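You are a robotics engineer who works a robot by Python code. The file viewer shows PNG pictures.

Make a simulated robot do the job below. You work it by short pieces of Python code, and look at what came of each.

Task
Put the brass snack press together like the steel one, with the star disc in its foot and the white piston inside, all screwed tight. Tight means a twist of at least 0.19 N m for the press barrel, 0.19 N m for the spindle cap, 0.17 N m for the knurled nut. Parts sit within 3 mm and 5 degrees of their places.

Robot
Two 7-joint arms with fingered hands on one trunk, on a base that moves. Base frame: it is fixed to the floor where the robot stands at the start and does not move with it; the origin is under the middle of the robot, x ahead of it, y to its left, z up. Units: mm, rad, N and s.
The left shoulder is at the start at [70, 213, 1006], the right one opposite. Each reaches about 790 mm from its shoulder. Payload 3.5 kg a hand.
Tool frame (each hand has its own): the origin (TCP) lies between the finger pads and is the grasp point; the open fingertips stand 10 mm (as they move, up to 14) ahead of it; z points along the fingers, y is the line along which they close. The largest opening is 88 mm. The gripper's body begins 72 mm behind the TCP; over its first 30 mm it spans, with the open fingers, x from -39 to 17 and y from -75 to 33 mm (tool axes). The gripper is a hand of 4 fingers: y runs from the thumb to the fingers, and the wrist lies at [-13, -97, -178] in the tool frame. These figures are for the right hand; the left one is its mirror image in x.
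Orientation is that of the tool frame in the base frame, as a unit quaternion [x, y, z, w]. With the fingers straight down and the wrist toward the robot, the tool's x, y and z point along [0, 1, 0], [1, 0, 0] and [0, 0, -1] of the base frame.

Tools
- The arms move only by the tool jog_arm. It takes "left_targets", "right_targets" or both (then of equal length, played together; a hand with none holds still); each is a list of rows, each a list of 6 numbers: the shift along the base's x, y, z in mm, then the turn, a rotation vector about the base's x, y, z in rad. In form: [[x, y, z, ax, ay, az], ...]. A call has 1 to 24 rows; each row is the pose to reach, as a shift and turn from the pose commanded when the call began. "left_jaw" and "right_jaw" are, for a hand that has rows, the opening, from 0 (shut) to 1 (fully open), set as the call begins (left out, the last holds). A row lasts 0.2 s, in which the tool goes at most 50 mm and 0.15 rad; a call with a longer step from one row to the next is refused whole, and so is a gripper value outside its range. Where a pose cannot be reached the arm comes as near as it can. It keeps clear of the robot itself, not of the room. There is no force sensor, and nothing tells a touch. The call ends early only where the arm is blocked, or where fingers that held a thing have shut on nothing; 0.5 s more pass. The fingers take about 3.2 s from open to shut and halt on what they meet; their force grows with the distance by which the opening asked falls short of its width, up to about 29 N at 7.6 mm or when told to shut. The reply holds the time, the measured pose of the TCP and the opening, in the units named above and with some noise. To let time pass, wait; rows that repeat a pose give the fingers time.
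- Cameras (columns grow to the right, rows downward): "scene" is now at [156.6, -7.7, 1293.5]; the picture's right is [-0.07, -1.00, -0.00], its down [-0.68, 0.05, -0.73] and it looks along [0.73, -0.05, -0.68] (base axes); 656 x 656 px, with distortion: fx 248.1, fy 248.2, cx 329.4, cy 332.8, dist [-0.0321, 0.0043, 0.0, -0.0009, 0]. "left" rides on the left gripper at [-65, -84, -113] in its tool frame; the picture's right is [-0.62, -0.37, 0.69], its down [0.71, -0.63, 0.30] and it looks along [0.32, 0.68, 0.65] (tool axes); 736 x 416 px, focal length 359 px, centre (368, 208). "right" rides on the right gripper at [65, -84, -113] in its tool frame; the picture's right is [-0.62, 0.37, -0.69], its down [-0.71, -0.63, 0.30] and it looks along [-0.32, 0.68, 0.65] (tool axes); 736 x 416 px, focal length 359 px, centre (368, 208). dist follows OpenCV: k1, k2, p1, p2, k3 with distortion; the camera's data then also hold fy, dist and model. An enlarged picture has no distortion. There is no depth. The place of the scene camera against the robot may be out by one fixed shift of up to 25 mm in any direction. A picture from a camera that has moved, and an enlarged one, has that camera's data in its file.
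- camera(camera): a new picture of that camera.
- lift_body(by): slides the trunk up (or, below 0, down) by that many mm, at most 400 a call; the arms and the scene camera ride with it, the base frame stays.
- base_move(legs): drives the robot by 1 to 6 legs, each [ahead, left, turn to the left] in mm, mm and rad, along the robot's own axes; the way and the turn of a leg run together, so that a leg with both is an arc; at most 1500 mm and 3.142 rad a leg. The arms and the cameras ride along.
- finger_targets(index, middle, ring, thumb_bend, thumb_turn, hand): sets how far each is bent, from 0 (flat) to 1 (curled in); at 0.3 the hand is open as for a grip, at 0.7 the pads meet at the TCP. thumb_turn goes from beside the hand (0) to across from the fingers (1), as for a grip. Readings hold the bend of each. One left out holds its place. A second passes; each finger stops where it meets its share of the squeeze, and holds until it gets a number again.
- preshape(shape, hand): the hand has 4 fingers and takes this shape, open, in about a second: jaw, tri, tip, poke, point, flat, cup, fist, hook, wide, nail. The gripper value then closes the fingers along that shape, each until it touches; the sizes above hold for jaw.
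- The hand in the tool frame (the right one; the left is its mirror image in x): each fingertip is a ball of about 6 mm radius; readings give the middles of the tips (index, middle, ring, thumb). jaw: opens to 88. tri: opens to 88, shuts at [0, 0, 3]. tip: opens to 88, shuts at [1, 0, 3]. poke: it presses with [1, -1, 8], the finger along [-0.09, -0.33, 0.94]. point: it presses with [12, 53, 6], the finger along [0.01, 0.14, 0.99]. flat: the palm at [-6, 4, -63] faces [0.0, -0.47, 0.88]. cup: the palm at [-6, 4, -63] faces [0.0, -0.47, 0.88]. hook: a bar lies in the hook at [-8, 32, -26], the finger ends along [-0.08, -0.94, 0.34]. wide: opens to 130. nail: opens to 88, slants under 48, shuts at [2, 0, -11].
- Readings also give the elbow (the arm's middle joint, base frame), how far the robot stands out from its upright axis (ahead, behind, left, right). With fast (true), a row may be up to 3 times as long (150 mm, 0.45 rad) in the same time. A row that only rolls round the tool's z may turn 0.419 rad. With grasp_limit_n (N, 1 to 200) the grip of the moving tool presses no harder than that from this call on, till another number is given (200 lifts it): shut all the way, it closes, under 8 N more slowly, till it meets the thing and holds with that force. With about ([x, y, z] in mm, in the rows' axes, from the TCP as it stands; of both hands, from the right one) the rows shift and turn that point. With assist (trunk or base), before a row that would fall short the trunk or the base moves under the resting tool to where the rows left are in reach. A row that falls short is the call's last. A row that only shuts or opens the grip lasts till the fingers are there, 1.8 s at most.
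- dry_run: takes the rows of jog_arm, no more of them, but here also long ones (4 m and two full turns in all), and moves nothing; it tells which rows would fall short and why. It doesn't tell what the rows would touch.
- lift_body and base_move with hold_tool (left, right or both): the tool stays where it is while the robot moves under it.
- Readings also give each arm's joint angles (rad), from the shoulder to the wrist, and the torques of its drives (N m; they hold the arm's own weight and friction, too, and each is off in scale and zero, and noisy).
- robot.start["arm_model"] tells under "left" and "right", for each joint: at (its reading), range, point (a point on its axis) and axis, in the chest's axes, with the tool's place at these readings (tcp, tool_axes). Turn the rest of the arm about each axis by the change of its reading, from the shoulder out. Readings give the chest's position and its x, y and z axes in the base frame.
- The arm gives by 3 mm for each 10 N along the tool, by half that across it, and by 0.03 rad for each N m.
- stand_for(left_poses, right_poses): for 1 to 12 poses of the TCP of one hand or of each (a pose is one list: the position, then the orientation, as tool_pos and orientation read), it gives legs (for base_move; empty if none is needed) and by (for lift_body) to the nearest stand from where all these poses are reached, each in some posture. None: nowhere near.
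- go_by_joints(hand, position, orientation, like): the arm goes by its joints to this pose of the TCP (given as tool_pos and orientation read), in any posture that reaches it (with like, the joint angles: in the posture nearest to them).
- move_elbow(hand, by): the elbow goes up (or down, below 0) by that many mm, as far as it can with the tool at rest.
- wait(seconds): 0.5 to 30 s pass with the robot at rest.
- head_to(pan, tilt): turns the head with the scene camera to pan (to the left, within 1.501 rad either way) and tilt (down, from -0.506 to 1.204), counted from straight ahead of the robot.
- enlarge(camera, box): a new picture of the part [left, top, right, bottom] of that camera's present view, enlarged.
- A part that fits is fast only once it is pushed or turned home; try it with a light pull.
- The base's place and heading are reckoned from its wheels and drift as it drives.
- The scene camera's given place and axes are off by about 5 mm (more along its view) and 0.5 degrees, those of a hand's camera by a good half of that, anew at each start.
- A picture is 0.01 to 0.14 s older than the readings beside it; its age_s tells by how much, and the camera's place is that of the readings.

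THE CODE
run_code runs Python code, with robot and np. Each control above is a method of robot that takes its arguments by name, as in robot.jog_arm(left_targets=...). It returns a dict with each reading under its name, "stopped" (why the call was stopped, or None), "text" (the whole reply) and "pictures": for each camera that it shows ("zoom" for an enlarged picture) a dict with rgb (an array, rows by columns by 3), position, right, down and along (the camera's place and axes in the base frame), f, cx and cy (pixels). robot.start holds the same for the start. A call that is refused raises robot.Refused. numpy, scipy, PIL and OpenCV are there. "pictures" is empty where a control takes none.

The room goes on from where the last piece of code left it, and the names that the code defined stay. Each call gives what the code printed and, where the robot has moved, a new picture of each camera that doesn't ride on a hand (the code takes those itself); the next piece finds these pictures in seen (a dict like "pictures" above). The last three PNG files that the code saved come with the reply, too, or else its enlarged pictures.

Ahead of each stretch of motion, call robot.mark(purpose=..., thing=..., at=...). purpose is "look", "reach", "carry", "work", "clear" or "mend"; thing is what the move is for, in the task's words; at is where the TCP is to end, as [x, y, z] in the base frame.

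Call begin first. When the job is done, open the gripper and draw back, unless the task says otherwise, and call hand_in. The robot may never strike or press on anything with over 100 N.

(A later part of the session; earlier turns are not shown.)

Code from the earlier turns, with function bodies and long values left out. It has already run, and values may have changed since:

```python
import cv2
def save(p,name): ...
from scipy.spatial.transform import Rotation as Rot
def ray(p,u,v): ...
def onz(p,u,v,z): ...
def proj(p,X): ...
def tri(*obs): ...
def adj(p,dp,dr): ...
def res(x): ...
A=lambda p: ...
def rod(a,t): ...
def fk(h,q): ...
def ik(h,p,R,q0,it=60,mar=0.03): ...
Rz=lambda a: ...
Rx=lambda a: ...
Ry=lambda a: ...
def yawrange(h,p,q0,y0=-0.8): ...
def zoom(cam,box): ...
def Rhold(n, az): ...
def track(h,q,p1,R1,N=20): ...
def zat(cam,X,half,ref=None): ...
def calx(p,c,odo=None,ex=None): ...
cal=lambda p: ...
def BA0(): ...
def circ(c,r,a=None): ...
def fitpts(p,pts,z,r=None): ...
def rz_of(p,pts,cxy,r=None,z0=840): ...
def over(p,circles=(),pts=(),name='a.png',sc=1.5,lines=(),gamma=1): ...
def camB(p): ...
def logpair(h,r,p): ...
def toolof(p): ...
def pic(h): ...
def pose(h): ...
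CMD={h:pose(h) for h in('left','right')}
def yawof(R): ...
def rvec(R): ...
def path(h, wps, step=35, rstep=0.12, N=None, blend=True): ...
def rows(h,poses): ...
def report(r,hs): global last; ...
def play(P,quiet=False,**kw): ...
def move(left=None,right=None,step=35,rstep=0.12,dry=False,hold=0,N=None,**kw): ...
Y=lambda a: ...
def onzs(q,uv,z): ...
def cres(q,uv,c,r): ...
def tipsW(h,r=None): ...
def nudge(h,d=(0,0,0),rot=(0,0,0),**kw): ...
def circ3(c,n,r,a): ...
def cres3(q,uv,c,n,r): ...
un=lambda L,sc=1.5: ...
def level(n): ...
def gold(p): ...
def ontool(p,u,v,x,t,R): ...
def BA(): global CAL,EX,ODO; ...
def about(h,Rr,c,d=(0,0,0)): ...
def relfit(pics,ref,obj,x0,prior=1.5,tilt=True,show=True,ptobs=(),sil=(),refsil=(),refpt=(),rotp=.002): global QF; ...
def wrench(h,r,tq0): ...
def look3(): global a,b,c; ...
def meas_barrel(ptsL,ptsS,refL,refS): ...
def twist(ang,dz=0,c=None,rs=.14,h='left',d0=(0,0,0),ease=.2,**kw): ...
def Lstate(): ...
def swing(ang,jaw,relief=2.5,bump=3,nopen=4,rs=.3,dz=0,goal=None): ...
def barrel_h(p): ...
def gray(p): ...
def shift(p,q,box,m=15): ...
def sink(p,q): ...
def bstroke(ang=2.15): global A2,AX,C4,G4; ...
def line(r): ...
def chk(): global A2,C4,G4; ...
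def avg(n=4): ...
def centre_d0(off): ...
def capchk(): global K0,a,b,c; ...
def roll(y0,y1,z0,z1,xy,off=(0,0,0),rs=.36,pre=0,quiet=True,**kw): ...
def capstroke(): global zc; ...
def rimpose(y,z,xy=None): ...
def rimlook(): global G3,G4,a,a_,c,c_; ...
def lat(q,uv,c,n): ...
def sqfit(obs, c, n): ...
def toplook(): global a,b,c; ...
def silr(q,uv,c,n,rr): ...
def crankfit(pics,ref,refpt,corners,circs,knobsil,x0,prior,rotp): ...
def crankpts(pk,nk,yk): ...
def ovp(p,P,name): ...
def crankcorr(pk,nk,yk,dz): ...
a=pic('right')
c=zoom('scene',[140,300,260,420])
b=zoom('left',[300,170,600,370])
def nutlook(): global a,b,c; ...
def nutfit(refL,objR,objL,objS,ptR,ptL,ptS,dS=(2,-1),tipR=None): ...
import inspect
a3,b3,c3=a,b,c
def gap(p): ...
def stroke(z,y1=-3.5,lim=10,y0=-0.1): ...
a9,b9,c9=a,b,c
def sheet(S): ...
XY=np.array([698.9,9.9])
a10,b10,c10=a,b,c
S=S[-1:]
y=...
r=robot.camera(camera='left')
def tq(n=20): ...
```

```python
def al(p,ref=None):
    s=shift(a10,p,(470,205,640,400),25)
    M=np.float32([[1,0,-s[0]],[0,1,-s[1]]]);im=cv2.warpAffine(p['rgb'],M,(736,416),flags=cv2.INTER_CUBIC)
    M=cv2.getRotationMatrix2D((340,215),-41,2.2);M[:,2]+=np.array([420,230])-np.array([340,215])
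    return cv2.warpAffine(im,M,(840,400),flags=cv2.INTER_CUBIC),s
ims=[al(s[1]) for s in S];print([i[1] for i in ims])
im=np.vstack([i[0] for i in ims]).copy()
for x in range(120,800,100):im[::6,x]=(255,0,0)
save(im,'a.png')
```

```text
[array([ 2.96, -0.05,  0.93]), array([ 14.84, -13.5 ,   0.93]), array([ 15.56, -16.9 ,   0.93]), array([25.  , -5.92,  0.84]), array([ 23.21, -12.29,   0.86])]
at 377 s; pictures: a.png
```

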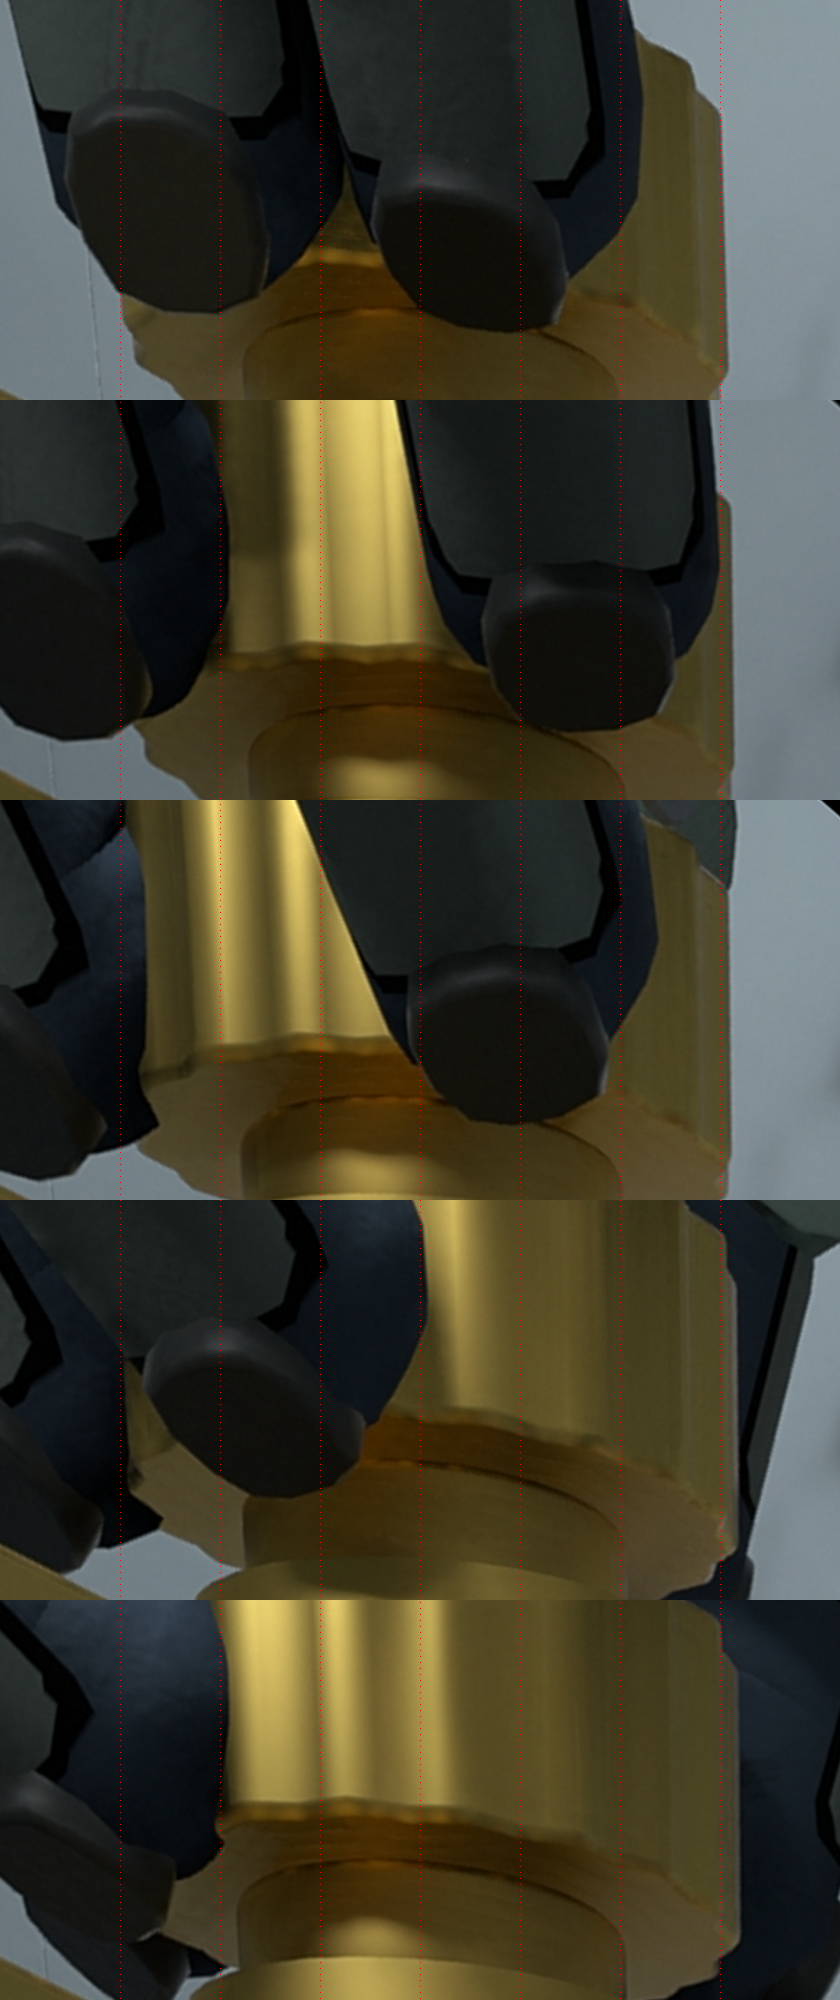

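```python
L1,R1,sd=avg(4);print(L1,R1,sd)
r1=nudge('left',left_jaw=0.40,quiet=False)
L0,R0,sd=avg(3);L0=(3*L0+np.array(r1['left_joint torques']))/4;R0=(3*R0+np.array(r1['right_joint torques']))/4
print(L0,R0)
rr=dict(r1);rr['left_joint torques']=L1;rr['right_joint torques']=R1
print(wrench('left',rr,L0),wrench('right',rr,R0))
t,R,Ps,As=fk('left',np.array(r1['left_joint angles']));print(np.r_[np.cross(As,t-Ps).T/1000,As.T].T, L1-L0)
nutlook();a11,b11,c11=a,b,c
```

```text
[16.9    1.41   3.412 -4.272 -0.242  0.427 -0.297] [11.633 -2.095  3.225  3.815 -0.21  -0.552 -0.198] [0.202 0.466 0.197 0.113 0.072 0.154 0.025]
["left joints allow a turn about the tool's z of: [0.698, -3.665]"]
left t 380.6 pos [ 698.9   10.5 1005.1] err [-0.   0.6  2.5] [ 0.003  0.002 -0.002] yaw -2.942 w 35.3
   tips [[-7.5, 24.1, 3.5], [6.5, 24.2, 3.2], [21.0, -6.2, -46.4], [0.0, -24.9, 3.3]] bend [0.54, 0.54, 0.95, 0.54, 1.0]
   q [2.143, -0.099, 0.572, 1.011, -0.126, -1.709, -2.288] tq [16.08, 2.71, 2.2, -3.44, 0.04, -0.28, -0.14]
[16.18   2.547  2.277 -3.547  0.025 -0.278 -0.15 ] [13.32   2.143  4.41   0.955 -1.35   0.297 -0.062]
[ 1.763 -4.35   0.716  0.18  -0.127 -0.115] [-5.199  7.838 -0.949 -0.477  0.159 -0.257]
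[[ 0.11   0.     0.405  0.    -1.     0.   ]
 [ 0.169  0.28   0.11  -0.543  0.     0.84 ]
 [-0.12  -0.311  0.129 -0.835  0.099 -0.541]
 [-0.272  0.03  -0.18   0.364  0.837 -0.41 ]
 [ 0.002  0.06  -0.016  0.489  0.203  0.848]
 [ 0.139 -0.126 -0.071 -0.461 -0.766  0.448]
 [-0.016  0.027  0.008  0.587  0.117  0.801]] [ 0.72  -1.137  1.135 -0.725 -0.268  0.705 -0.147]
at 382 s; pictures: scene, a.png, c.png
```

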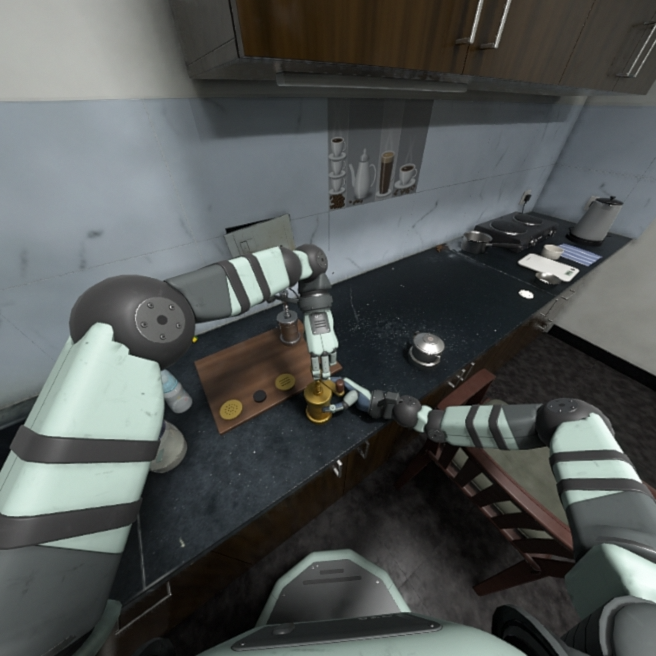

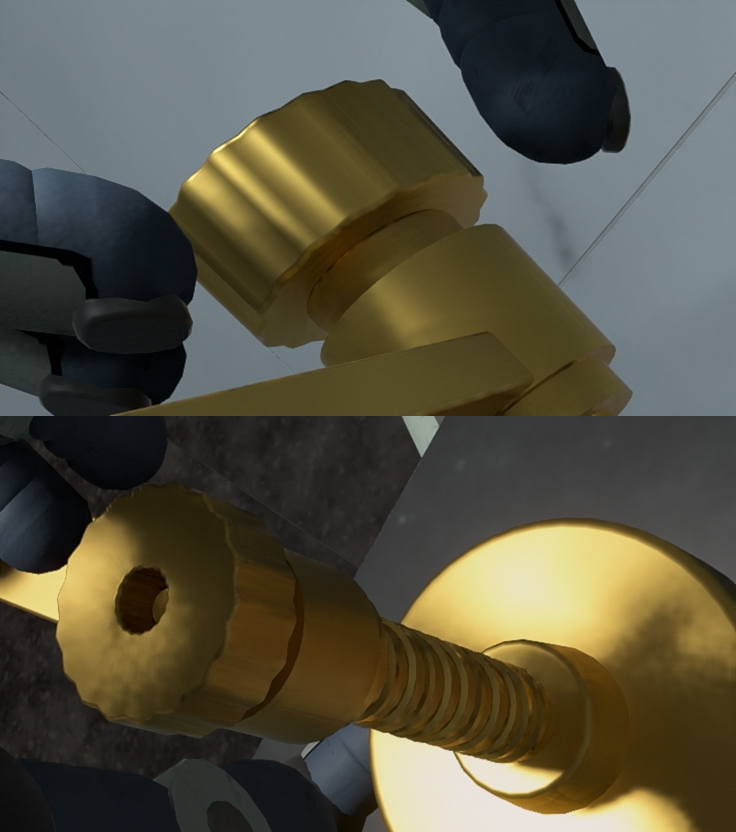

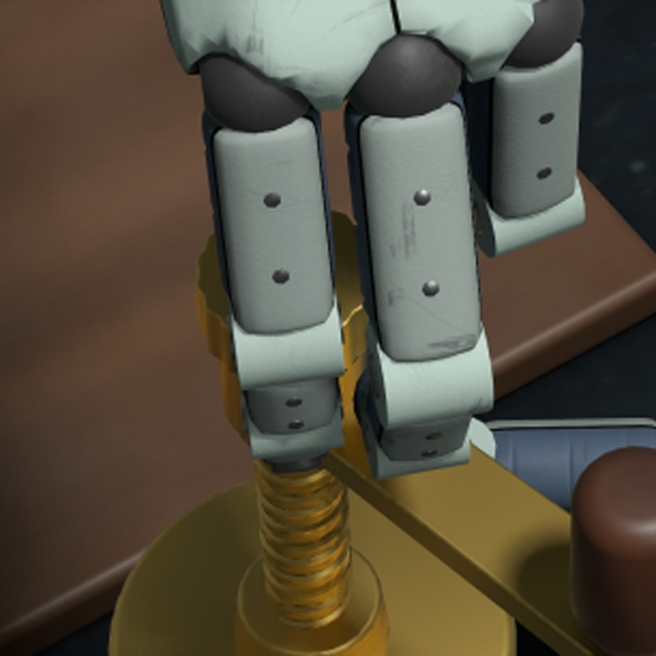

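```python
XY=np.array([697.5,11.7])
r=roll(-2.94,-1.0,1002.0,1000.3,XY,pre=1,quiet=False);line(r)
nutlook();a12,b12,c12=a,b,c;rI=r
```

```text
["left joints allow a turn about the tool's z of: [2.618, -1.745]"]
left t 384.2 pos [ 696.4   13.3 1001.5] err [-1.1  1.6  1.2] [-0.004  0.006  0.003] yaw -0.997 w 35.2
   tips [[-7.5, 24.1, 3.5], [6.5, 24.2, 3.2], [21.0, -6.2, -46.4], [0.0, -24.9, 3.3]] bend [0.54, 0.54, 0.95, 0.54, 1.0]
   q [2.306, 0.463, 1.007, 1.913, 0.553, -0.225, -0.953] tq [12.62, 0.07, 5.28, -2.7, -0.54, 0.15, -0.15]
yaw -1.0 L tq [12.62, 0.07, 5.28, -2.7, -0.54, 0.15, -0.15] x [-7.5  6.5  0. ] w 35.2 | R [-23.6  30.2  -0.2] [ -0.2 -29.7   2.1] [-1.46, 0.37, 0.08]
at 384 s; pictures: scene, a.png, c.png
```

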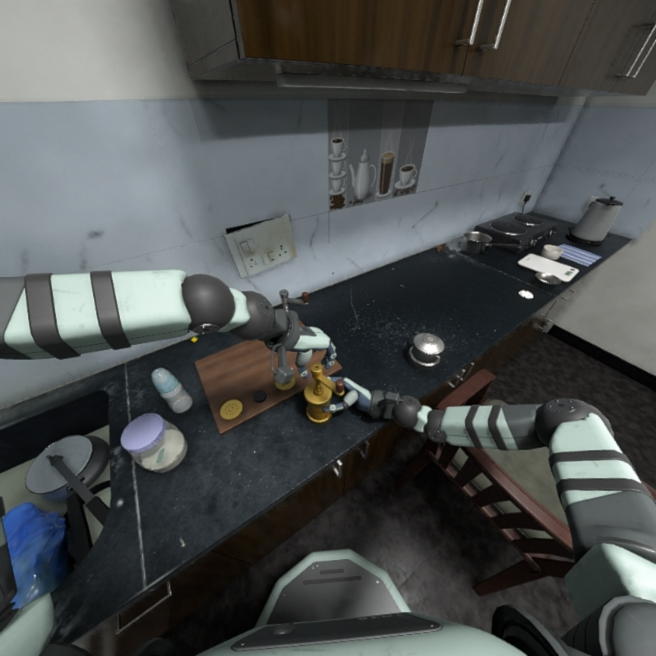

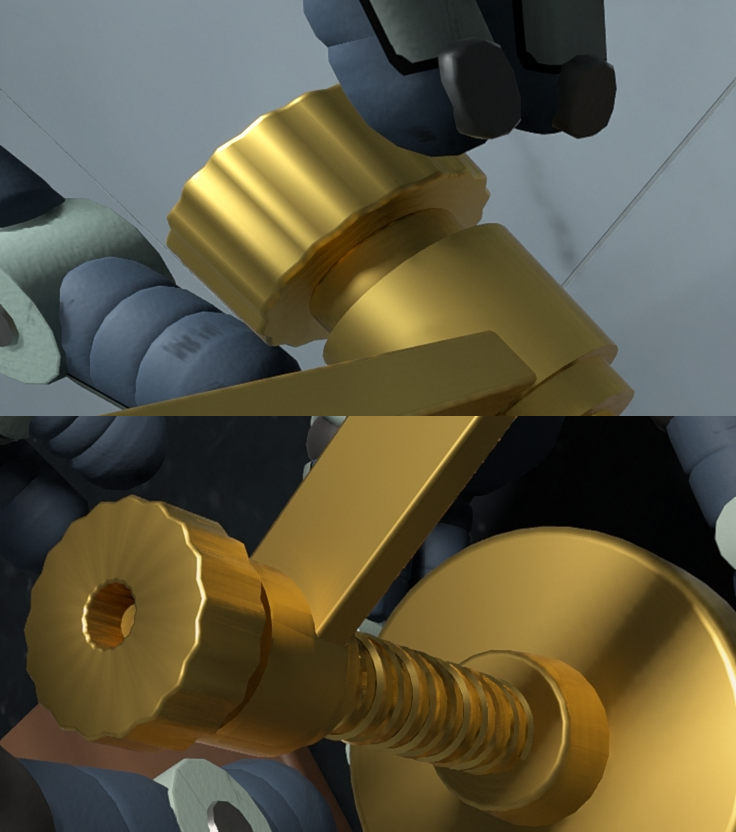

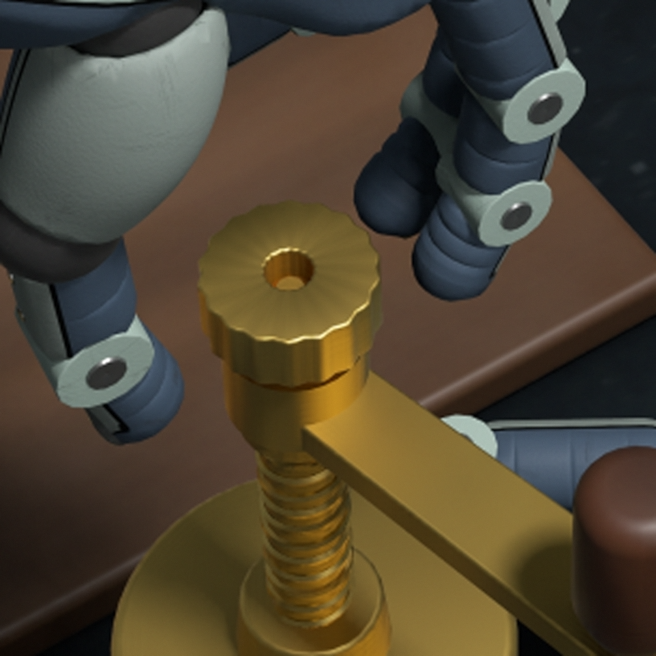

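```python
L0,R0,sd=avg(2);L0=(2*L0+np.array(rI['left_joint torques']))/3;print(L0,R0)
r=nudge('left',left_jaw=0,grasp_limit_n=200,quiet=False);line(r)
for i in range(2):
    r=robot.wait(seconds=.5);line(r)
print(wrench('left',r,L0))
nutlook();y=-1.0;S=[(y,a,b,c,r)]
```

```text
[12.817 -0.327  5.237 -2.427 -0.48   0.173 -0.167] [13.965  2.23   4.805  1.365 -1.445  0.335  0.045]
["left joints allow a turn about the tool's z of: [2.618, -1.745]"]
left t 386.7 pos [ 696.9   12.9 1001. ] err [-0.6  1.2  0.7] [-0.005  0.006 -0.   ] yaw -1.0 w 15.4
   tips [[-5.3, 14.5, 3.3], [9.9, 13.9, 2.7], [21.9, -6.5, -50.1], [-0.7, -13.4, 2.3]] bend [0.63, 0.63, 0.98, 0.62, 1.0]
   q [2.304, 0.463, 1.005, 1.909, 0.55, -0.229, -0.958] tq [13.37, 0.79, 4.92, -2.91, -0.16, 0.42, -0.21]
yaw -1.0 L tq [13.37, 0.79, 4.92, -2.91, -0.16, 0.42, -0.21] x [-5.3  9.9 -0.7] w 15.4 | R [-23.6  30.2  -0.2] [  0.9 -29.3   1.4] [-1.37, 0.07, 0.04]
yaw -1.0 L tq [13.42, 0.51, 4.94, -3.04, -0.19, 0.57, -0.21] x [-7.2 10.8 -0.7] w 14.7 | R [-23.6  30.2  -0.2] [  0.9 -29.3   1.4] [-1.36, 0.01, -0.01]
yaw -1.0 L tq [13.48, 0.31, 4.48, -2.96, 0.09, 0.73, -0.23] x [-8.2  7.6 -1.1] w 13.4 | R [-23.6  30.2  -0.2] [  1.9 -28.6   1.9] [-1.02, -0.49, -0.08]
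[-0.065  2.286 -0.021 -0.026 -0.498  0.298]
at 388 s; pictures: scene, a.png, c.png
```

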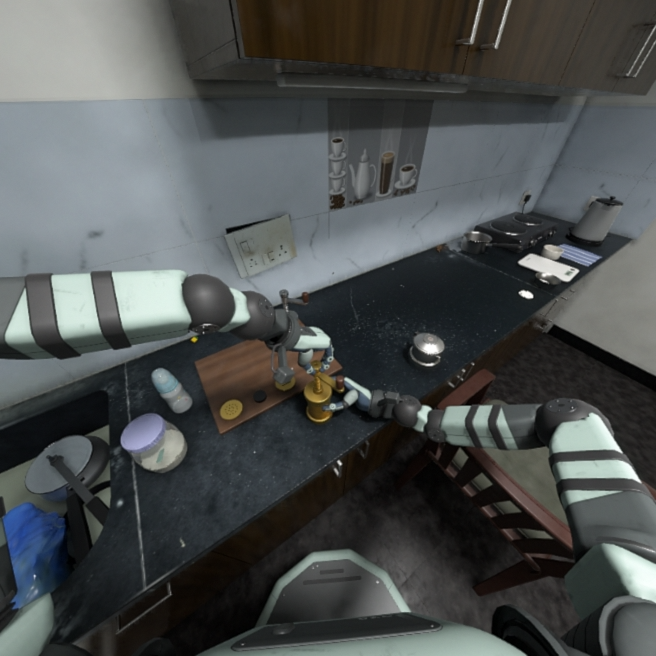

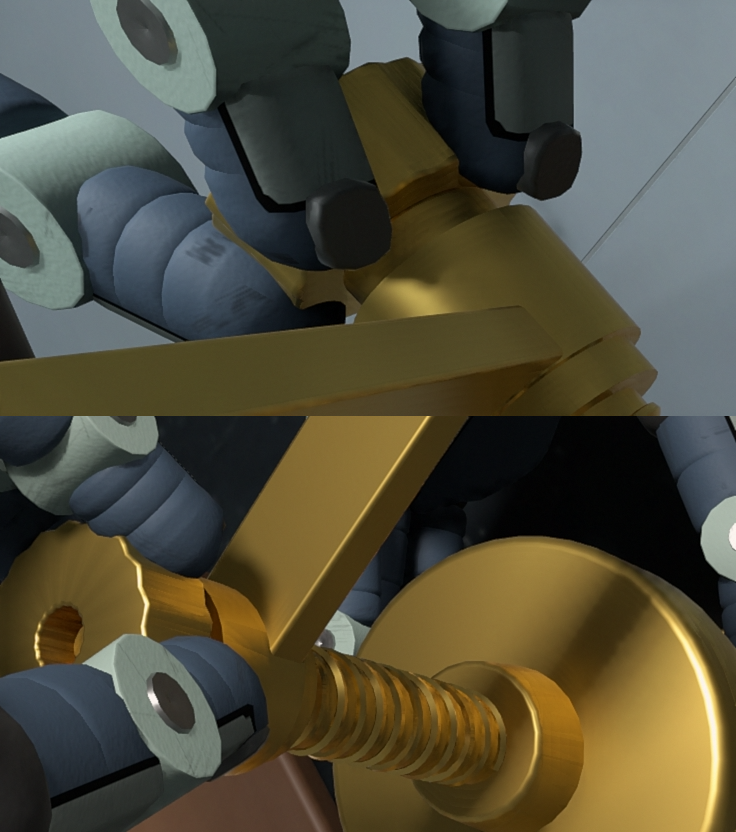

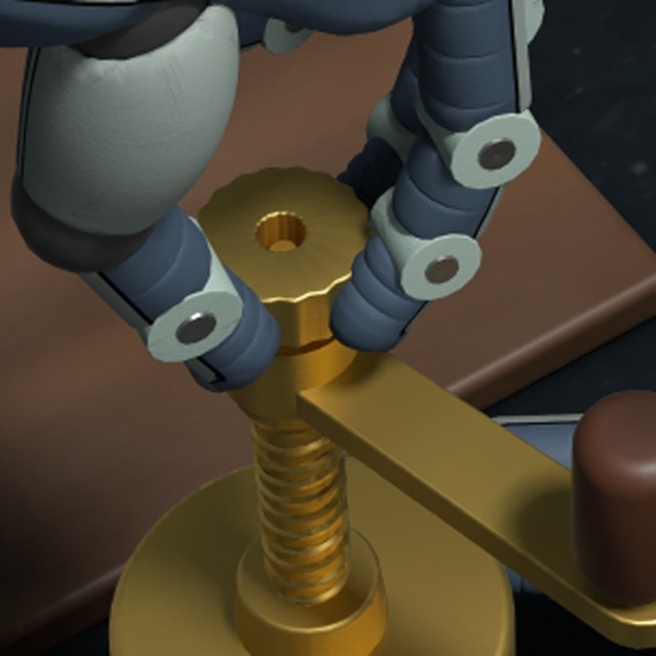

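```python
print(r['left_fingertips'],[ (k,v) for k,v in r.items() if 'bend' in k])
w1=zoom('left',[230,130,590,333]);w2=zoom('scene',[280,335,370,425])
r=nudge('left',left_jaw=0.42,grasp_limit_n=20,quiet=False);line(r)
nutlook()
save(w1,'b.png');save(np.hstack([w2['rgb'],zoom('scene',[280,335,370,425])['rgb']]),'c.png')
print(r['text'])
```

```text
[[-8.2, 6.8, 2.2], [7.6, 16.3, 3.9], [21.7, -5.0, -53.8], [-1.1, -10.7, 1.1]] [('left_bend', [0.7, 0.6, 1.0, 0.63, 1.0]), ('right_bend', [0.47, 0.47, 0.48, 0.55, 0.99])]
["left joints allow a turn about the tool's z of: [2.618, -1.745]"]
left t 389.8 pos [ 696.2   12.1 1001.1] err [-1.3  0.4  0.8] [-0.002  0.004 -0.001] yaw -1.001 w 36.3
   tips [[-7.9, 24.4, 4.1], [8.2, 25.2, 3.1], [21.2, -5.8, -46.9], [0.2, -24.9, 2.9]] bend [0.53, 0.53, 0.95, 0.54, 1.0]
   q [2.304, 0.457, 1.007, 1.908, 0.552, -0.229, -0.955] tq [13.22, -0.59, 5.22, -2.67, -0.38, 0.2, -0.13]
yaw -1.0 L tq [13.22, -0.59, 5.22, -2.67, -0.38, 0.2, -0.13] x [-7.9  8.2  0.2] w 36.3 | R [-23.6  30.2  -0.2] [  0.4 -30.7   2. ] [-1.23, 0.26, -0.05]
time: 389.8
left_tool_pos: [697.3, 12.1, 1001.2]
left_orientation: [0.959, 0.282, -0.004, -0.001]
left_grip_width: 36.3
left_shape: tri
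left_bend: [0.53, 0.53, 0.95, 0.54, 1.0]
left_fingertips: [[-7.9, 24.4, 4.1], [8.2, 25.2, 3.1], [21.2, -5.8, -46.9], [0.2, -24.9, 2.9]]
left_joint angles: [2.304, 0.457, 1.007, 1.908, 0.552, -0.229, -0.955]
left_joint torques: [13.22, -0.59, 5.22, -2.67, -0.38, 0.2, -0.13]
left_elbow: [508.2, 320.1, 1292.8]
right_tool_pos: [698.7, 6.8, 885.0]
right_orientation: [0.418, 0.57, 0.42, -0.569]
right_grip_width: 45.0
right_shape: jaw
right_bend: [0.48, 0.47, 0.48, 0.54, 1.0]
right_fingertips: [[5.8, 29.0, 3.1], [-8.6, 31.5, 4.1], [-23.6, 30.2, -0.2], [0.4, -30.7, 2.0]]
right_joint angles: [1.285, 0.693, 0.993, 1.621, -0.67, -0.318, -0.272]
right_joint torques: [13.28, 1.37, 4.62, 1.49, -1.23, 0.26, -0.05]
right_elbow: [521.0, -382.6, 1033.8]
left joints allow a turn about the tool's z of: [2.618, -1.745]
trunk travel left (down, up): [-681.0, 159.0]
robot x, y, heading: [222.9, 5.4, 0.002]
stands out: [541.0, 265.0, 391.0, 461.0]
chest position: [225.3, -0.2, 1117.2]
chest axes: [[1.0, 0.0015, -0.0029], [-0.0015, 1.0, 0.0004], [0.0029, -0.0004, 1.0]]
head pan, tilt: [-0.07, 0.747]
at 390 s; pictures: scene, a.png, b.png, c.png
```

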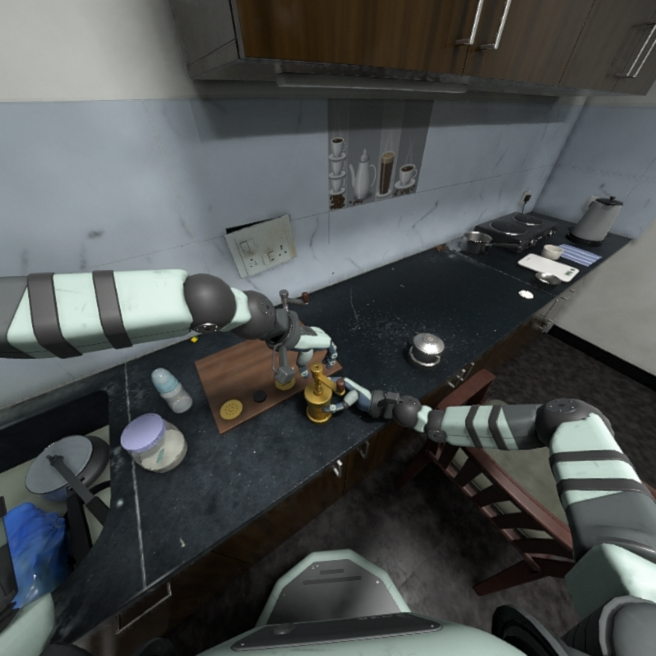

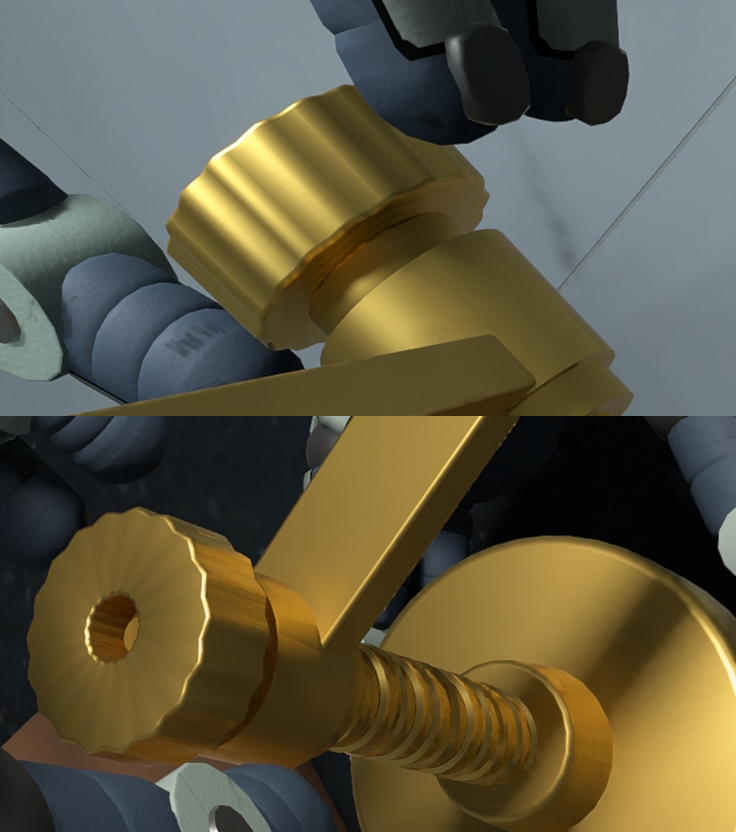

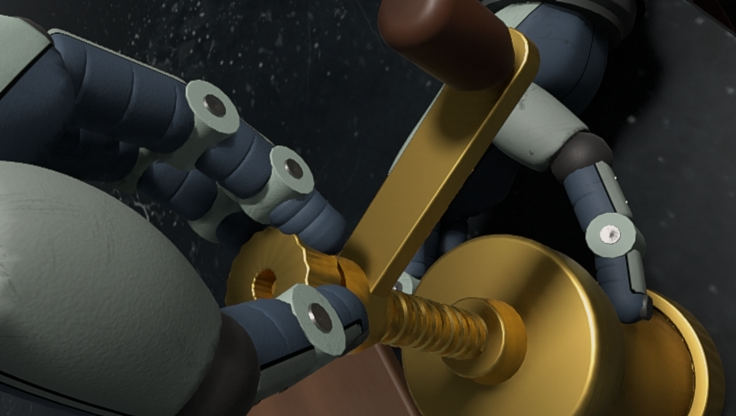

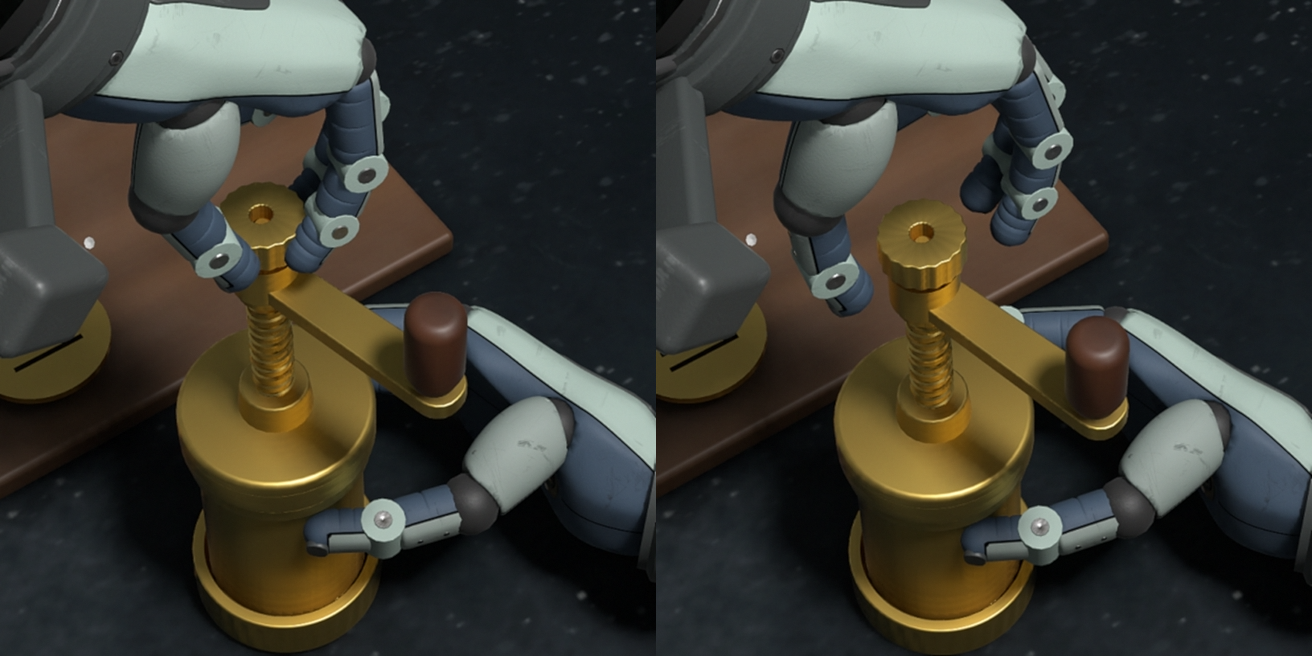

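```python
a13,b13,c13=a,b,c
zA=zoom('right',[70,10,193,80]);zB=zoom('right',[95,50,218,120])
save(np.vstack([zA['rgb'],zB['rgb']]),'a.png')
def msk(p):
    im=p['rgb'].astype(float);return cv2.GaussianBlur((im[...,0]-im[...,2])/(im.sum(2)+30),(0,0),.7)>0.06
out=np.zeros((416,736,3),np.uint8)
for p,col in ((a3,(255,255,255)),(a9,(0,0,255)),(a10,(255,0,0)),(a12,(0,255,0)),(a13,(255,255,0))):
    m=msk(p).astype(np.uint8);e=cv2.morphologyEx(m,cv2.MORPH_GRADIENT,np.ones((2,2),np.uint8));out[e>0]=col
save(cv2.resize(out[30:416,120:680],None,fx=2,fy=2,interpolation=cv2.INTER_NEAREST),'b.png')
save(np.hstack([cv2.resize(p['rgb'][150:430,170:410],None,fx=2,fy=2,interpolation=cv2.INTER_CUBIC) for p in (c12,S[0][3],c13)]),'c.png')
```

```text
at 390 s; pictures: a.png, b.png, c.png
```

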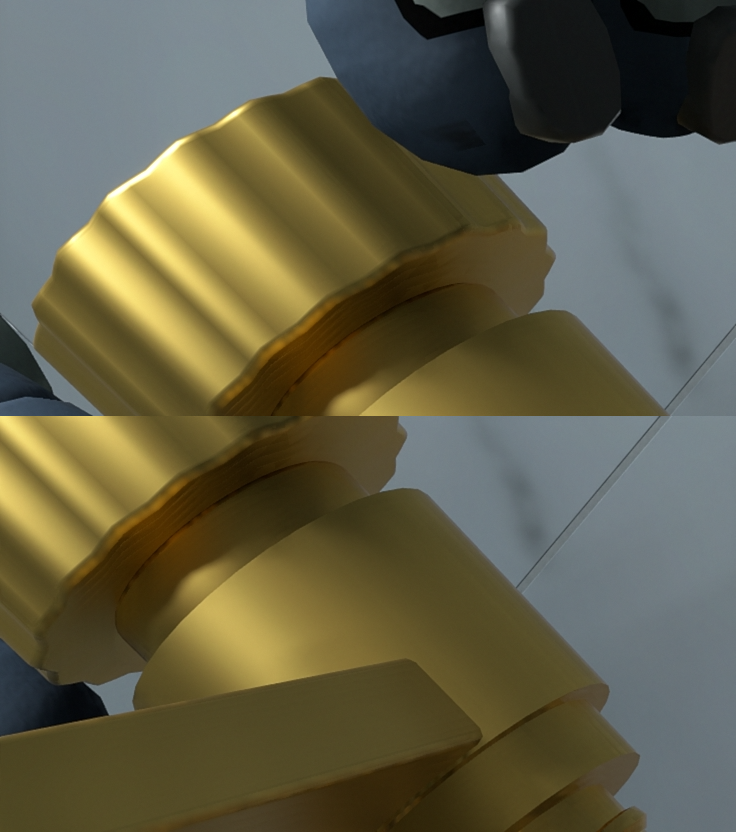

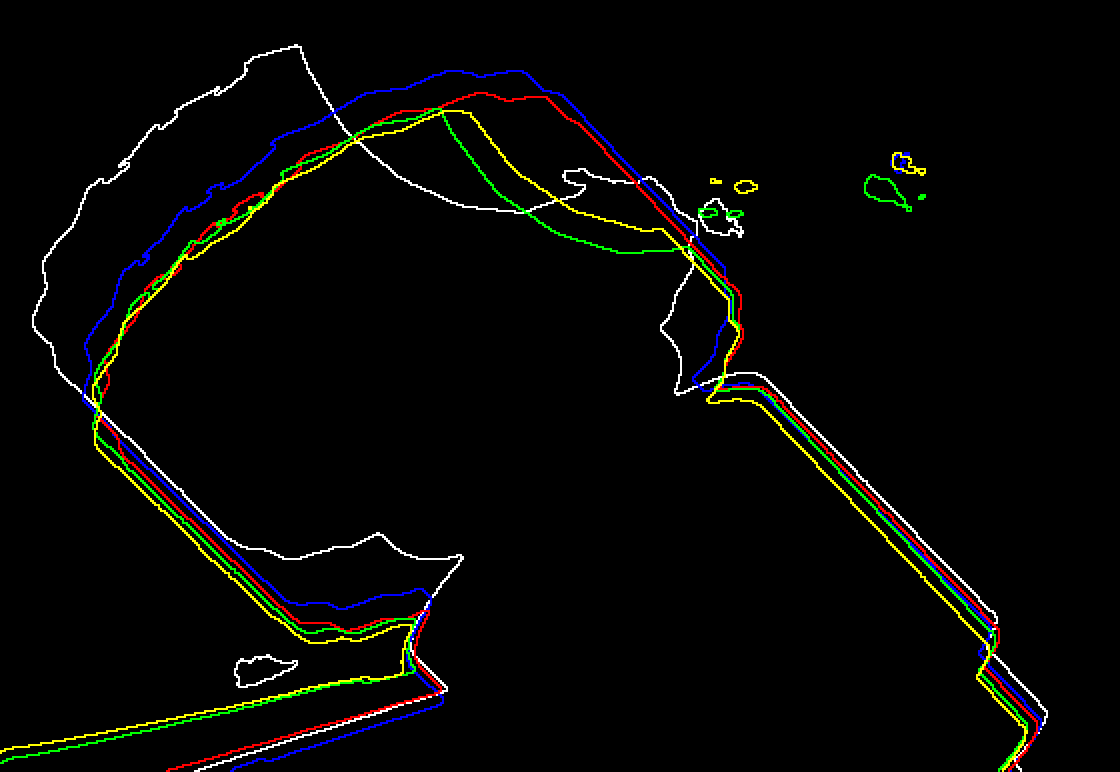

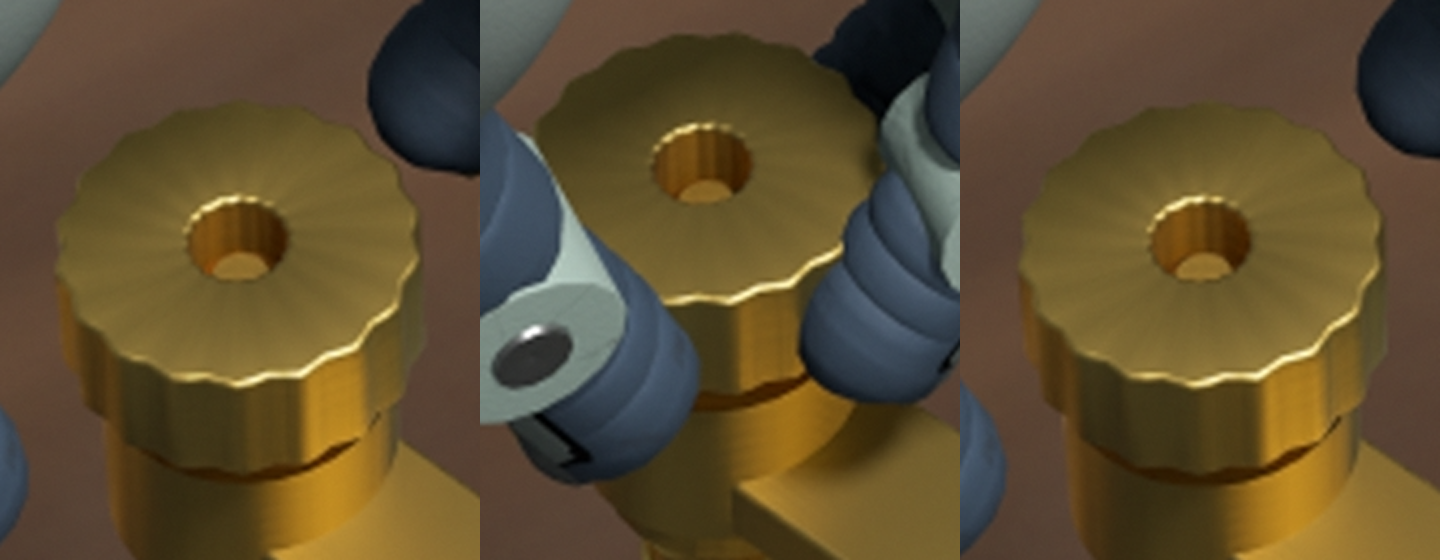

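```python
def Rside(az,dip=0.0):
    z=np.array([np.cos(az)*np.cos(dip),np.sin(az)*np.cos(dip),-np.sin(dip)]);yv=np.array([-np.sin(az),np.cos(az),0]);return np.c_[np.cross(yv,z),yv,z]
print(Rside(-np.pi/2))
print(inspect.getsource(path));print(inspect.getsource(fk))
print([ (j['range']) for j in robot.start['arm_model']['left']['joints']] if 'joints' in robot.start['arm_model']['left'] else robot.start['arm_model']['left'])
NC=np.array([697.7,11.7,999.0])
for az0 in (-0.7,-1.0,-1.3):
    R0=Rside(az0)
    print(az0)
    move(left=[(CMD['left'][0]+[0,0,35],CMD['left'][1]),(NC+[0,0,30]-35*R0[:,2],R0),(NC-30*R0[:,2],R0),(NC,R0),(NC,Rside(az0-0.6)),(NC,Rside(az0-1.2))],dry=True)
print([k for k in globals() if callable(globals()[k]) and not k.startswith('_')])
```

```text
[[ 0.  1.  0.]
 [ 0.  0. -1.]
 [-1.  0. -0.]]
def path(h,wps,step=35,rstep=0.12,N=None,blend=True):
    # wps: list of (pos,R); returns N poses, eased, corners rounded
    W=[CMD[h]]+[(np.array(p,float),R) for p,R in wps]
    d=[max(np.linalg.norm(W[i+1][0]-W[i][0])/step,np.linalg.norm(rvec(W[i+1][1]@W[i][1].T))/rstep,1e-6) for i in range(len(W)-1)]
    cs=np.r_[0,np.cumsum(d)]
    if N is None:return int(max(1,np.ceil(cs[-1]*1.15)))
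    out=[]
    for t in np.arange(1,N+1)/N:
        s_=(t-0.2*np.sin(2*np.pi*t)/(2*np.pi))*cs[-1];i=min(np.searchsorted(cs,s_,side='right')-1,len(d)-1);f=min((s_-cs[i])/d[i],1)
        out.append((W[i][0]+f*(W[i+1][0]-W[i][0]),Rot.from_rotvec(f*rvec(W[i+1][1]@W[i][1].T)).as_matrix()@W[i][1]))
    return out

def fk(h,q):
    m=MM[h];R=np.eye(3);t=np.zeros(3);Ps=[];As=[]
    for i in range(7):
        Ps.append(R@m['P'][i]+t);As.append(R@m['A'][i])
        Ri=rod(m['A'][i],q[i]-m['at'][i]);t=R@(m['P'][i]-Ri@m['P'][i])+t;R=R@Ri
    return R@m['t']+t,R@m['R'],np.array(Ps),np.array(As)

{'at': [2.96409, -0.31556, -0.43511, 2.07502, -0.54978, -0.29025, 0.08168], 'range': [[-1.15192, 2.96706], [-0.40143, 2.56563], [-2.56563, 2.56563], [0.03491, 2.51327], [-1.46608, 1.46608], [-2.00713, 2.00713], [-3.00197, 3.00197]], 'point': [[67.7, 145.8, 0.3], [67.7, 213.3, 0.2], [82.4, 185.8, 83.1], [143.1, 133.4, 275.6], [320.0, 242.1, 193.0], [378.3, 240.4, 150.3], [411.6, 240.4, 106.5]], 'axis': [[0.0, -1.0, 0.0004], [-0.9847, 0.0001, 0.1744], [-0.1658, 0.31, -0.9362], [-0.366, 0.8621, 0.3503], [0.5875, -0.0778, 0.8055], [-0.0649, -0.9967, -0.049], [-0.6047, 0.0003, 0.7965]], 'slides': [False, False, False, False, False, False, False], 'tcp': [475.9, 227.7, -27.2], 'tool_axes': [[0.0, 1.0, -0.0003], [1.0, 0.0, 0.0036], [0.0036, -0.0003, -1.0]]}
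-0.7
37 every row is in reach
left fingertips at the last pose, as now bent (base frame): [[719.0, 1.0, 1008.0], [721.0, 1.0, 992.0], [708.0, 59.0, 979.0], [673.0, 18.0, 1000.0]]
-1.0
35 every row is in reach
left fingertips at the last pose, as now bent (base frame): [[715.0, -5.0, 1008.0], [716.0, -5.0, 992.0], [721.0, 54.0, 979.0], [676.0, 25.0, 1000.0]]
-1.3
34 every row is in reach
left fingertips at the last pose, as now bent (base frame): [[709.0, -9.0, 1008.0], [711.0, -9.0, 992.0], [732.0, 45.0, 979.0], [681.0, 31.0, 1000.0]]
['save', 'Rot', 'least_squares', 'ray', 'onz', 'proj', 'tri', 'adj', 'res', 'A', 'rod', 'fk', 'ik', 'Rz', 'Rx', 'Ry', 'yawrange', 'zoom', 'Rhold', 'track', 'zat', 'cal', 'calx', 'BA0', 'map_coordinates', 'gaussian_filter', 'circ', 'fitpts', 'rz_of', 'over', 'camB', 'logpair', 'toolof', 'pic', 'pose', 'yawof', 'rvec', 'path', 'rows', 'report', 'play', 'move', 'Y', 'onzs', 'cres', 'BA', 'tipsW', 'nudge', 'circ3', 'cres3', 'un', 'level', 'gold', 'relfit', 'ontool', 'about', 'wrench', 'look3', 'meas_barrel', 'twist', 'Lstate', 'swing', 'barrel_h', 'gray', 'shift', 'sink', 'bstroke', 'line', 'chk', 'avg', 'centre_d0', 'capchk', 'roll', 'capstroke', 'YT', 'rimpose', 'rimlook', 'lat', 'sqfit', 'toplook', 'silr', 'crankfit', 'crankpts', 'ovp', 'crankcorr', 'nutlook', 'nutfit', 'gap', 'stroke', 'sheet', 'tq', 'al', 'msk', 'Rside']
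at 390 s; pictures: scene
```

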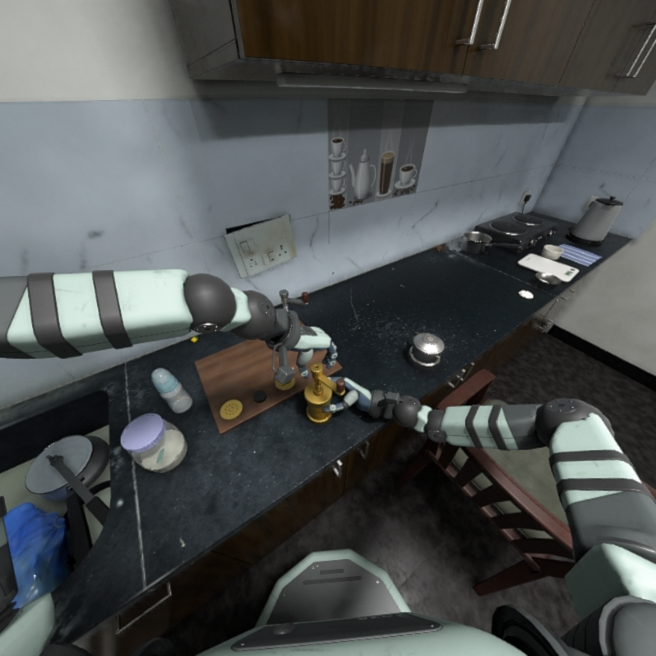

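```python
zj=zoom('scene',[100,350,230,480]);save(zj,'a.png')
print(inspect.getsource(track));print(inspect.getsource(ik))
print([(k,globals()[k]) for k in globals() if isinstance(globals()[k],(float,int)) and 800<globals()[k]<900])
```

```text
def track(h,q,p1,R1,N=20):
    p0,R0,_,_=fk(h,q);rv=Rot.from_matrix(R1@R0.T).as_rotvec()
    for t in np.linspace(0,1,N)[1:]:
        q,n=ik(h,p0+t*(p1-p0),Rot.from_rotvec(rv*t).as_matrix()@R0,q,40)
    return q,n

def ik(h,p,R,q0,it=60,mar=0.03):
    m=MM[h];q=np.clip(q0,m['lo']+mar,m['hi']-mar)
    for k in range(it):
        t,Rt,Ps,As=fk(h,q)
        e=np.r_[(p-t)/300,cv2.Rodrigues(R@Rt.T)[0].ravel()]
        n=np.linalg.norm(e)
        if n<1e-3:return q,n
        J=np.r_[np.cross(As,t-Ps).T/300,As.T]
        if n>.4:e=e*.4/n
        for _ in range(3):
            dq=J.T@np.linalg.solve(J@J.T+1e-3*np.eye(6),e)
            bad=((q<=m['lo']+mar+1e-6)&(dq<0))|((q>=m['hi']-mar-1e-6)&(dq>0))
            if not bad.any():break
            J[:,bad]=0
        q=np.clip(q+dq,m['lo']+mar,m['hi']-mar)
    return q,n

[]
at 390 s; pictures: a.png
```

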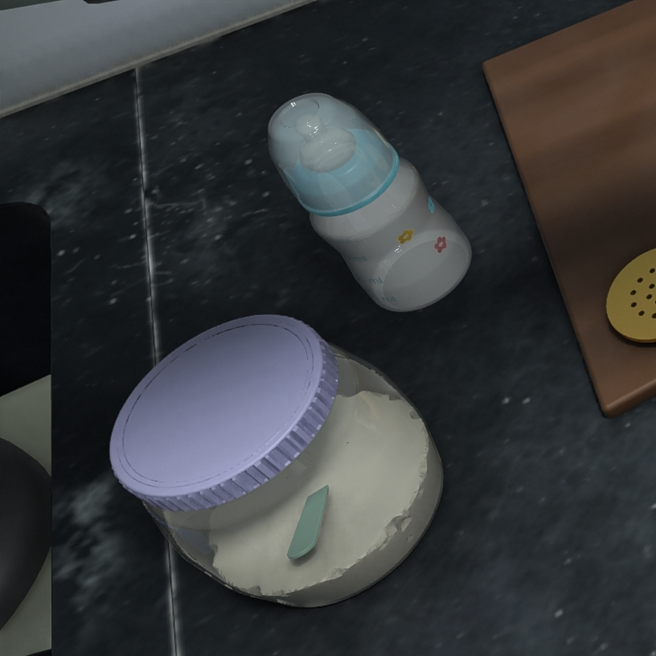

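```python
q_=cal(zj);B=onz(q_,320,500,835);print(B,[ (z,onz(q_,217,405,z).round()) for z in (910,930,950)])
q=np.array(r['left_joint angles']);ch=np.array([225.3,-0.2,1117.2]);print(fk('left',q)[0]+ch)
for az in (-0.9,-1.3,-1.7,-2.1):
    q,n=track('left',q,NC-ch,Rside(az));Ps=fk('left',q)[2]+ch;print(az,q.round(2),n.round(3),Ps[3].round(),Ps[4].round(),Ps[5].round())
```

```text
[616.308 369.081 835.   ] [(910, array([627., 382., 910.])), (930, array([617., 366., 930.])), (950, array([607., 351., 950.]))]
[ 695.853   11.809 1002.881]
-0.9 [ 0.69  0.46  1.63  2.31 -1.42  0.76 -1.71] 0.001 [471. 318. 905.] [459.  97. 937.] [511.  91. 986.]
-1.3 [ 1.04  0.91  1.5   2.27 -0.58  0.55 -0.67] 0.0 [ 468.  428. 1012.] [526. 218. 963.] [557. 157. 986.]
-1.7 [ 1.21  0.98  1.49  2.04 -0.24 -0.03 -0.35] 0.0 [ 469.  442. 1049.] [587. 263. 987.] [624. 201. 986.]
-2.1 [ 1.3   0.85  1.49  1.7  -0.11 -0.61 -0.26] 0.0 [ 501.  416. 1059.] [657. 269. 997.] [704. 214. 986.]
at 390 s; pictures: none, as the robot has not moved
```

```python
AZ=-1.3;R0=Rside(AZ);p,R=CMD['left']
robot.mark(purpose='reach',thing='knurled nut',at=[float(v) for v in NC])
Rh=lambda f:Rot.from_rotvec(f*rvec(R0@R.T)).as_matrix()@R
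wp=[(p+[0,0,24],Rh(0.06)),(NC+[0,0,32]-20*R0[:,2],Rh(.45)),(NC-40*R0[:,2],R0)]
move(left=wp,dry=True)
r=move(left=wp)
r=robot.preshape(shape='tip',hand='left');print(r['text'])
save(zoom('scene',[240,310,380,450]),'a.png');save(np.vstack([pic('right')['rgb'],pic('left')['rgb']]),'b.png')
```

```text
19 every row is in reach
left fingertips at the last pose, as now bent (base frame): [[712.0, 53.0, 1008.0], [712.0, 55.0, 992.0], [669.0, 95.0, 979.0], [664.0, 41.0, 1000.0]]
["left joints allow a turn about the tool's z of: [3.491, -3.84]"]
left t 394.1 pos [ 686.7   51.4 1001.9] err [-0.3  1.2  2.9] [-0.001 -0.005  0.002] yaw 0.273 w 36.3
   tips [[-7.9, 24.4, 4.1], [8.2, 25.2, 3.1], [21.2, -5.8, -46.9], [0.2, -24.9, 2.9]] bend [0.53, 0.53, 0.95, 0.54, 1.0]
   q [1.4, 1.011, 1.03, 2.327, -0.78, 0.473, -0.599] tq [9.69, 0.23, 5.03, 3.07, -0.88, -0.43, -0.2]
time: 395.0
left_tool_pos: [687.5, 51.6, 1000.0]
left_orientation: [0.429, 0.561, -0.428, 0.564]
left_grip_width: 80.3
left_shape: tip
left_bend: [0.32, 0.91, 0.95, 0.33, 0.98]
left_fingertips: [[-0.3, 47.0, 2.8], [8.0, -2.7, -36.3], [21.2, -5.8, -46.9], [0.1, -49.1, 1.1]]
left_joint angles: [1.4, 1.012, 1.03, 2.325, -0.78, 0.469, -0.599]
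left_joint torques: [10.4, 1.02, 4.94, 3.26, -0.83, -0.35, -0.19]
left_elbow: [462.5, 447.8, 1072.1]
right_tool_pos: [698.8, 7.0, 885.0]
right_orientation: [0.417, 0.571, 0.42, -0.568]
right_grip_width: 44.7
right_shape: jaw
right_bend: [0.48, 0.48, 0.49, 0.55, 1.0]
right_fingertips: [[5.8, 29.0, 3.1], [-10.6, 29.4, 3.2], [-23.6, 30.2, -0.2], [0.4, -30.7, 2.0]]
right_joint angles: [1.286, 0.693, 0.995, 1.623, -0.67, -0.318, -0.272]
right_joint torques: [13.27, 1.19, 4.49, 1.59, -1.16, 0.21, 0.0]
right_elbow: [521.0, -382.6, 1033.8]
trunk travel left (down, up): [-681.0, 159.0]
robot x, y, heading: [222.9, 5.4, 0.002]
stands out: [542.0, 265.0, 520.0, 460.0]
chest position: [224.2, 0.9, 1116.0]
chest axes: [[1.0, 0.0015, -0.0026], [-0.0015, 1.0, -0.0001], [0.0026, 0.0001, 1.0]]
head pan, tilt: [-0.07, 0.747]
at 396 s; pictures: scene, a.png, b.png
```

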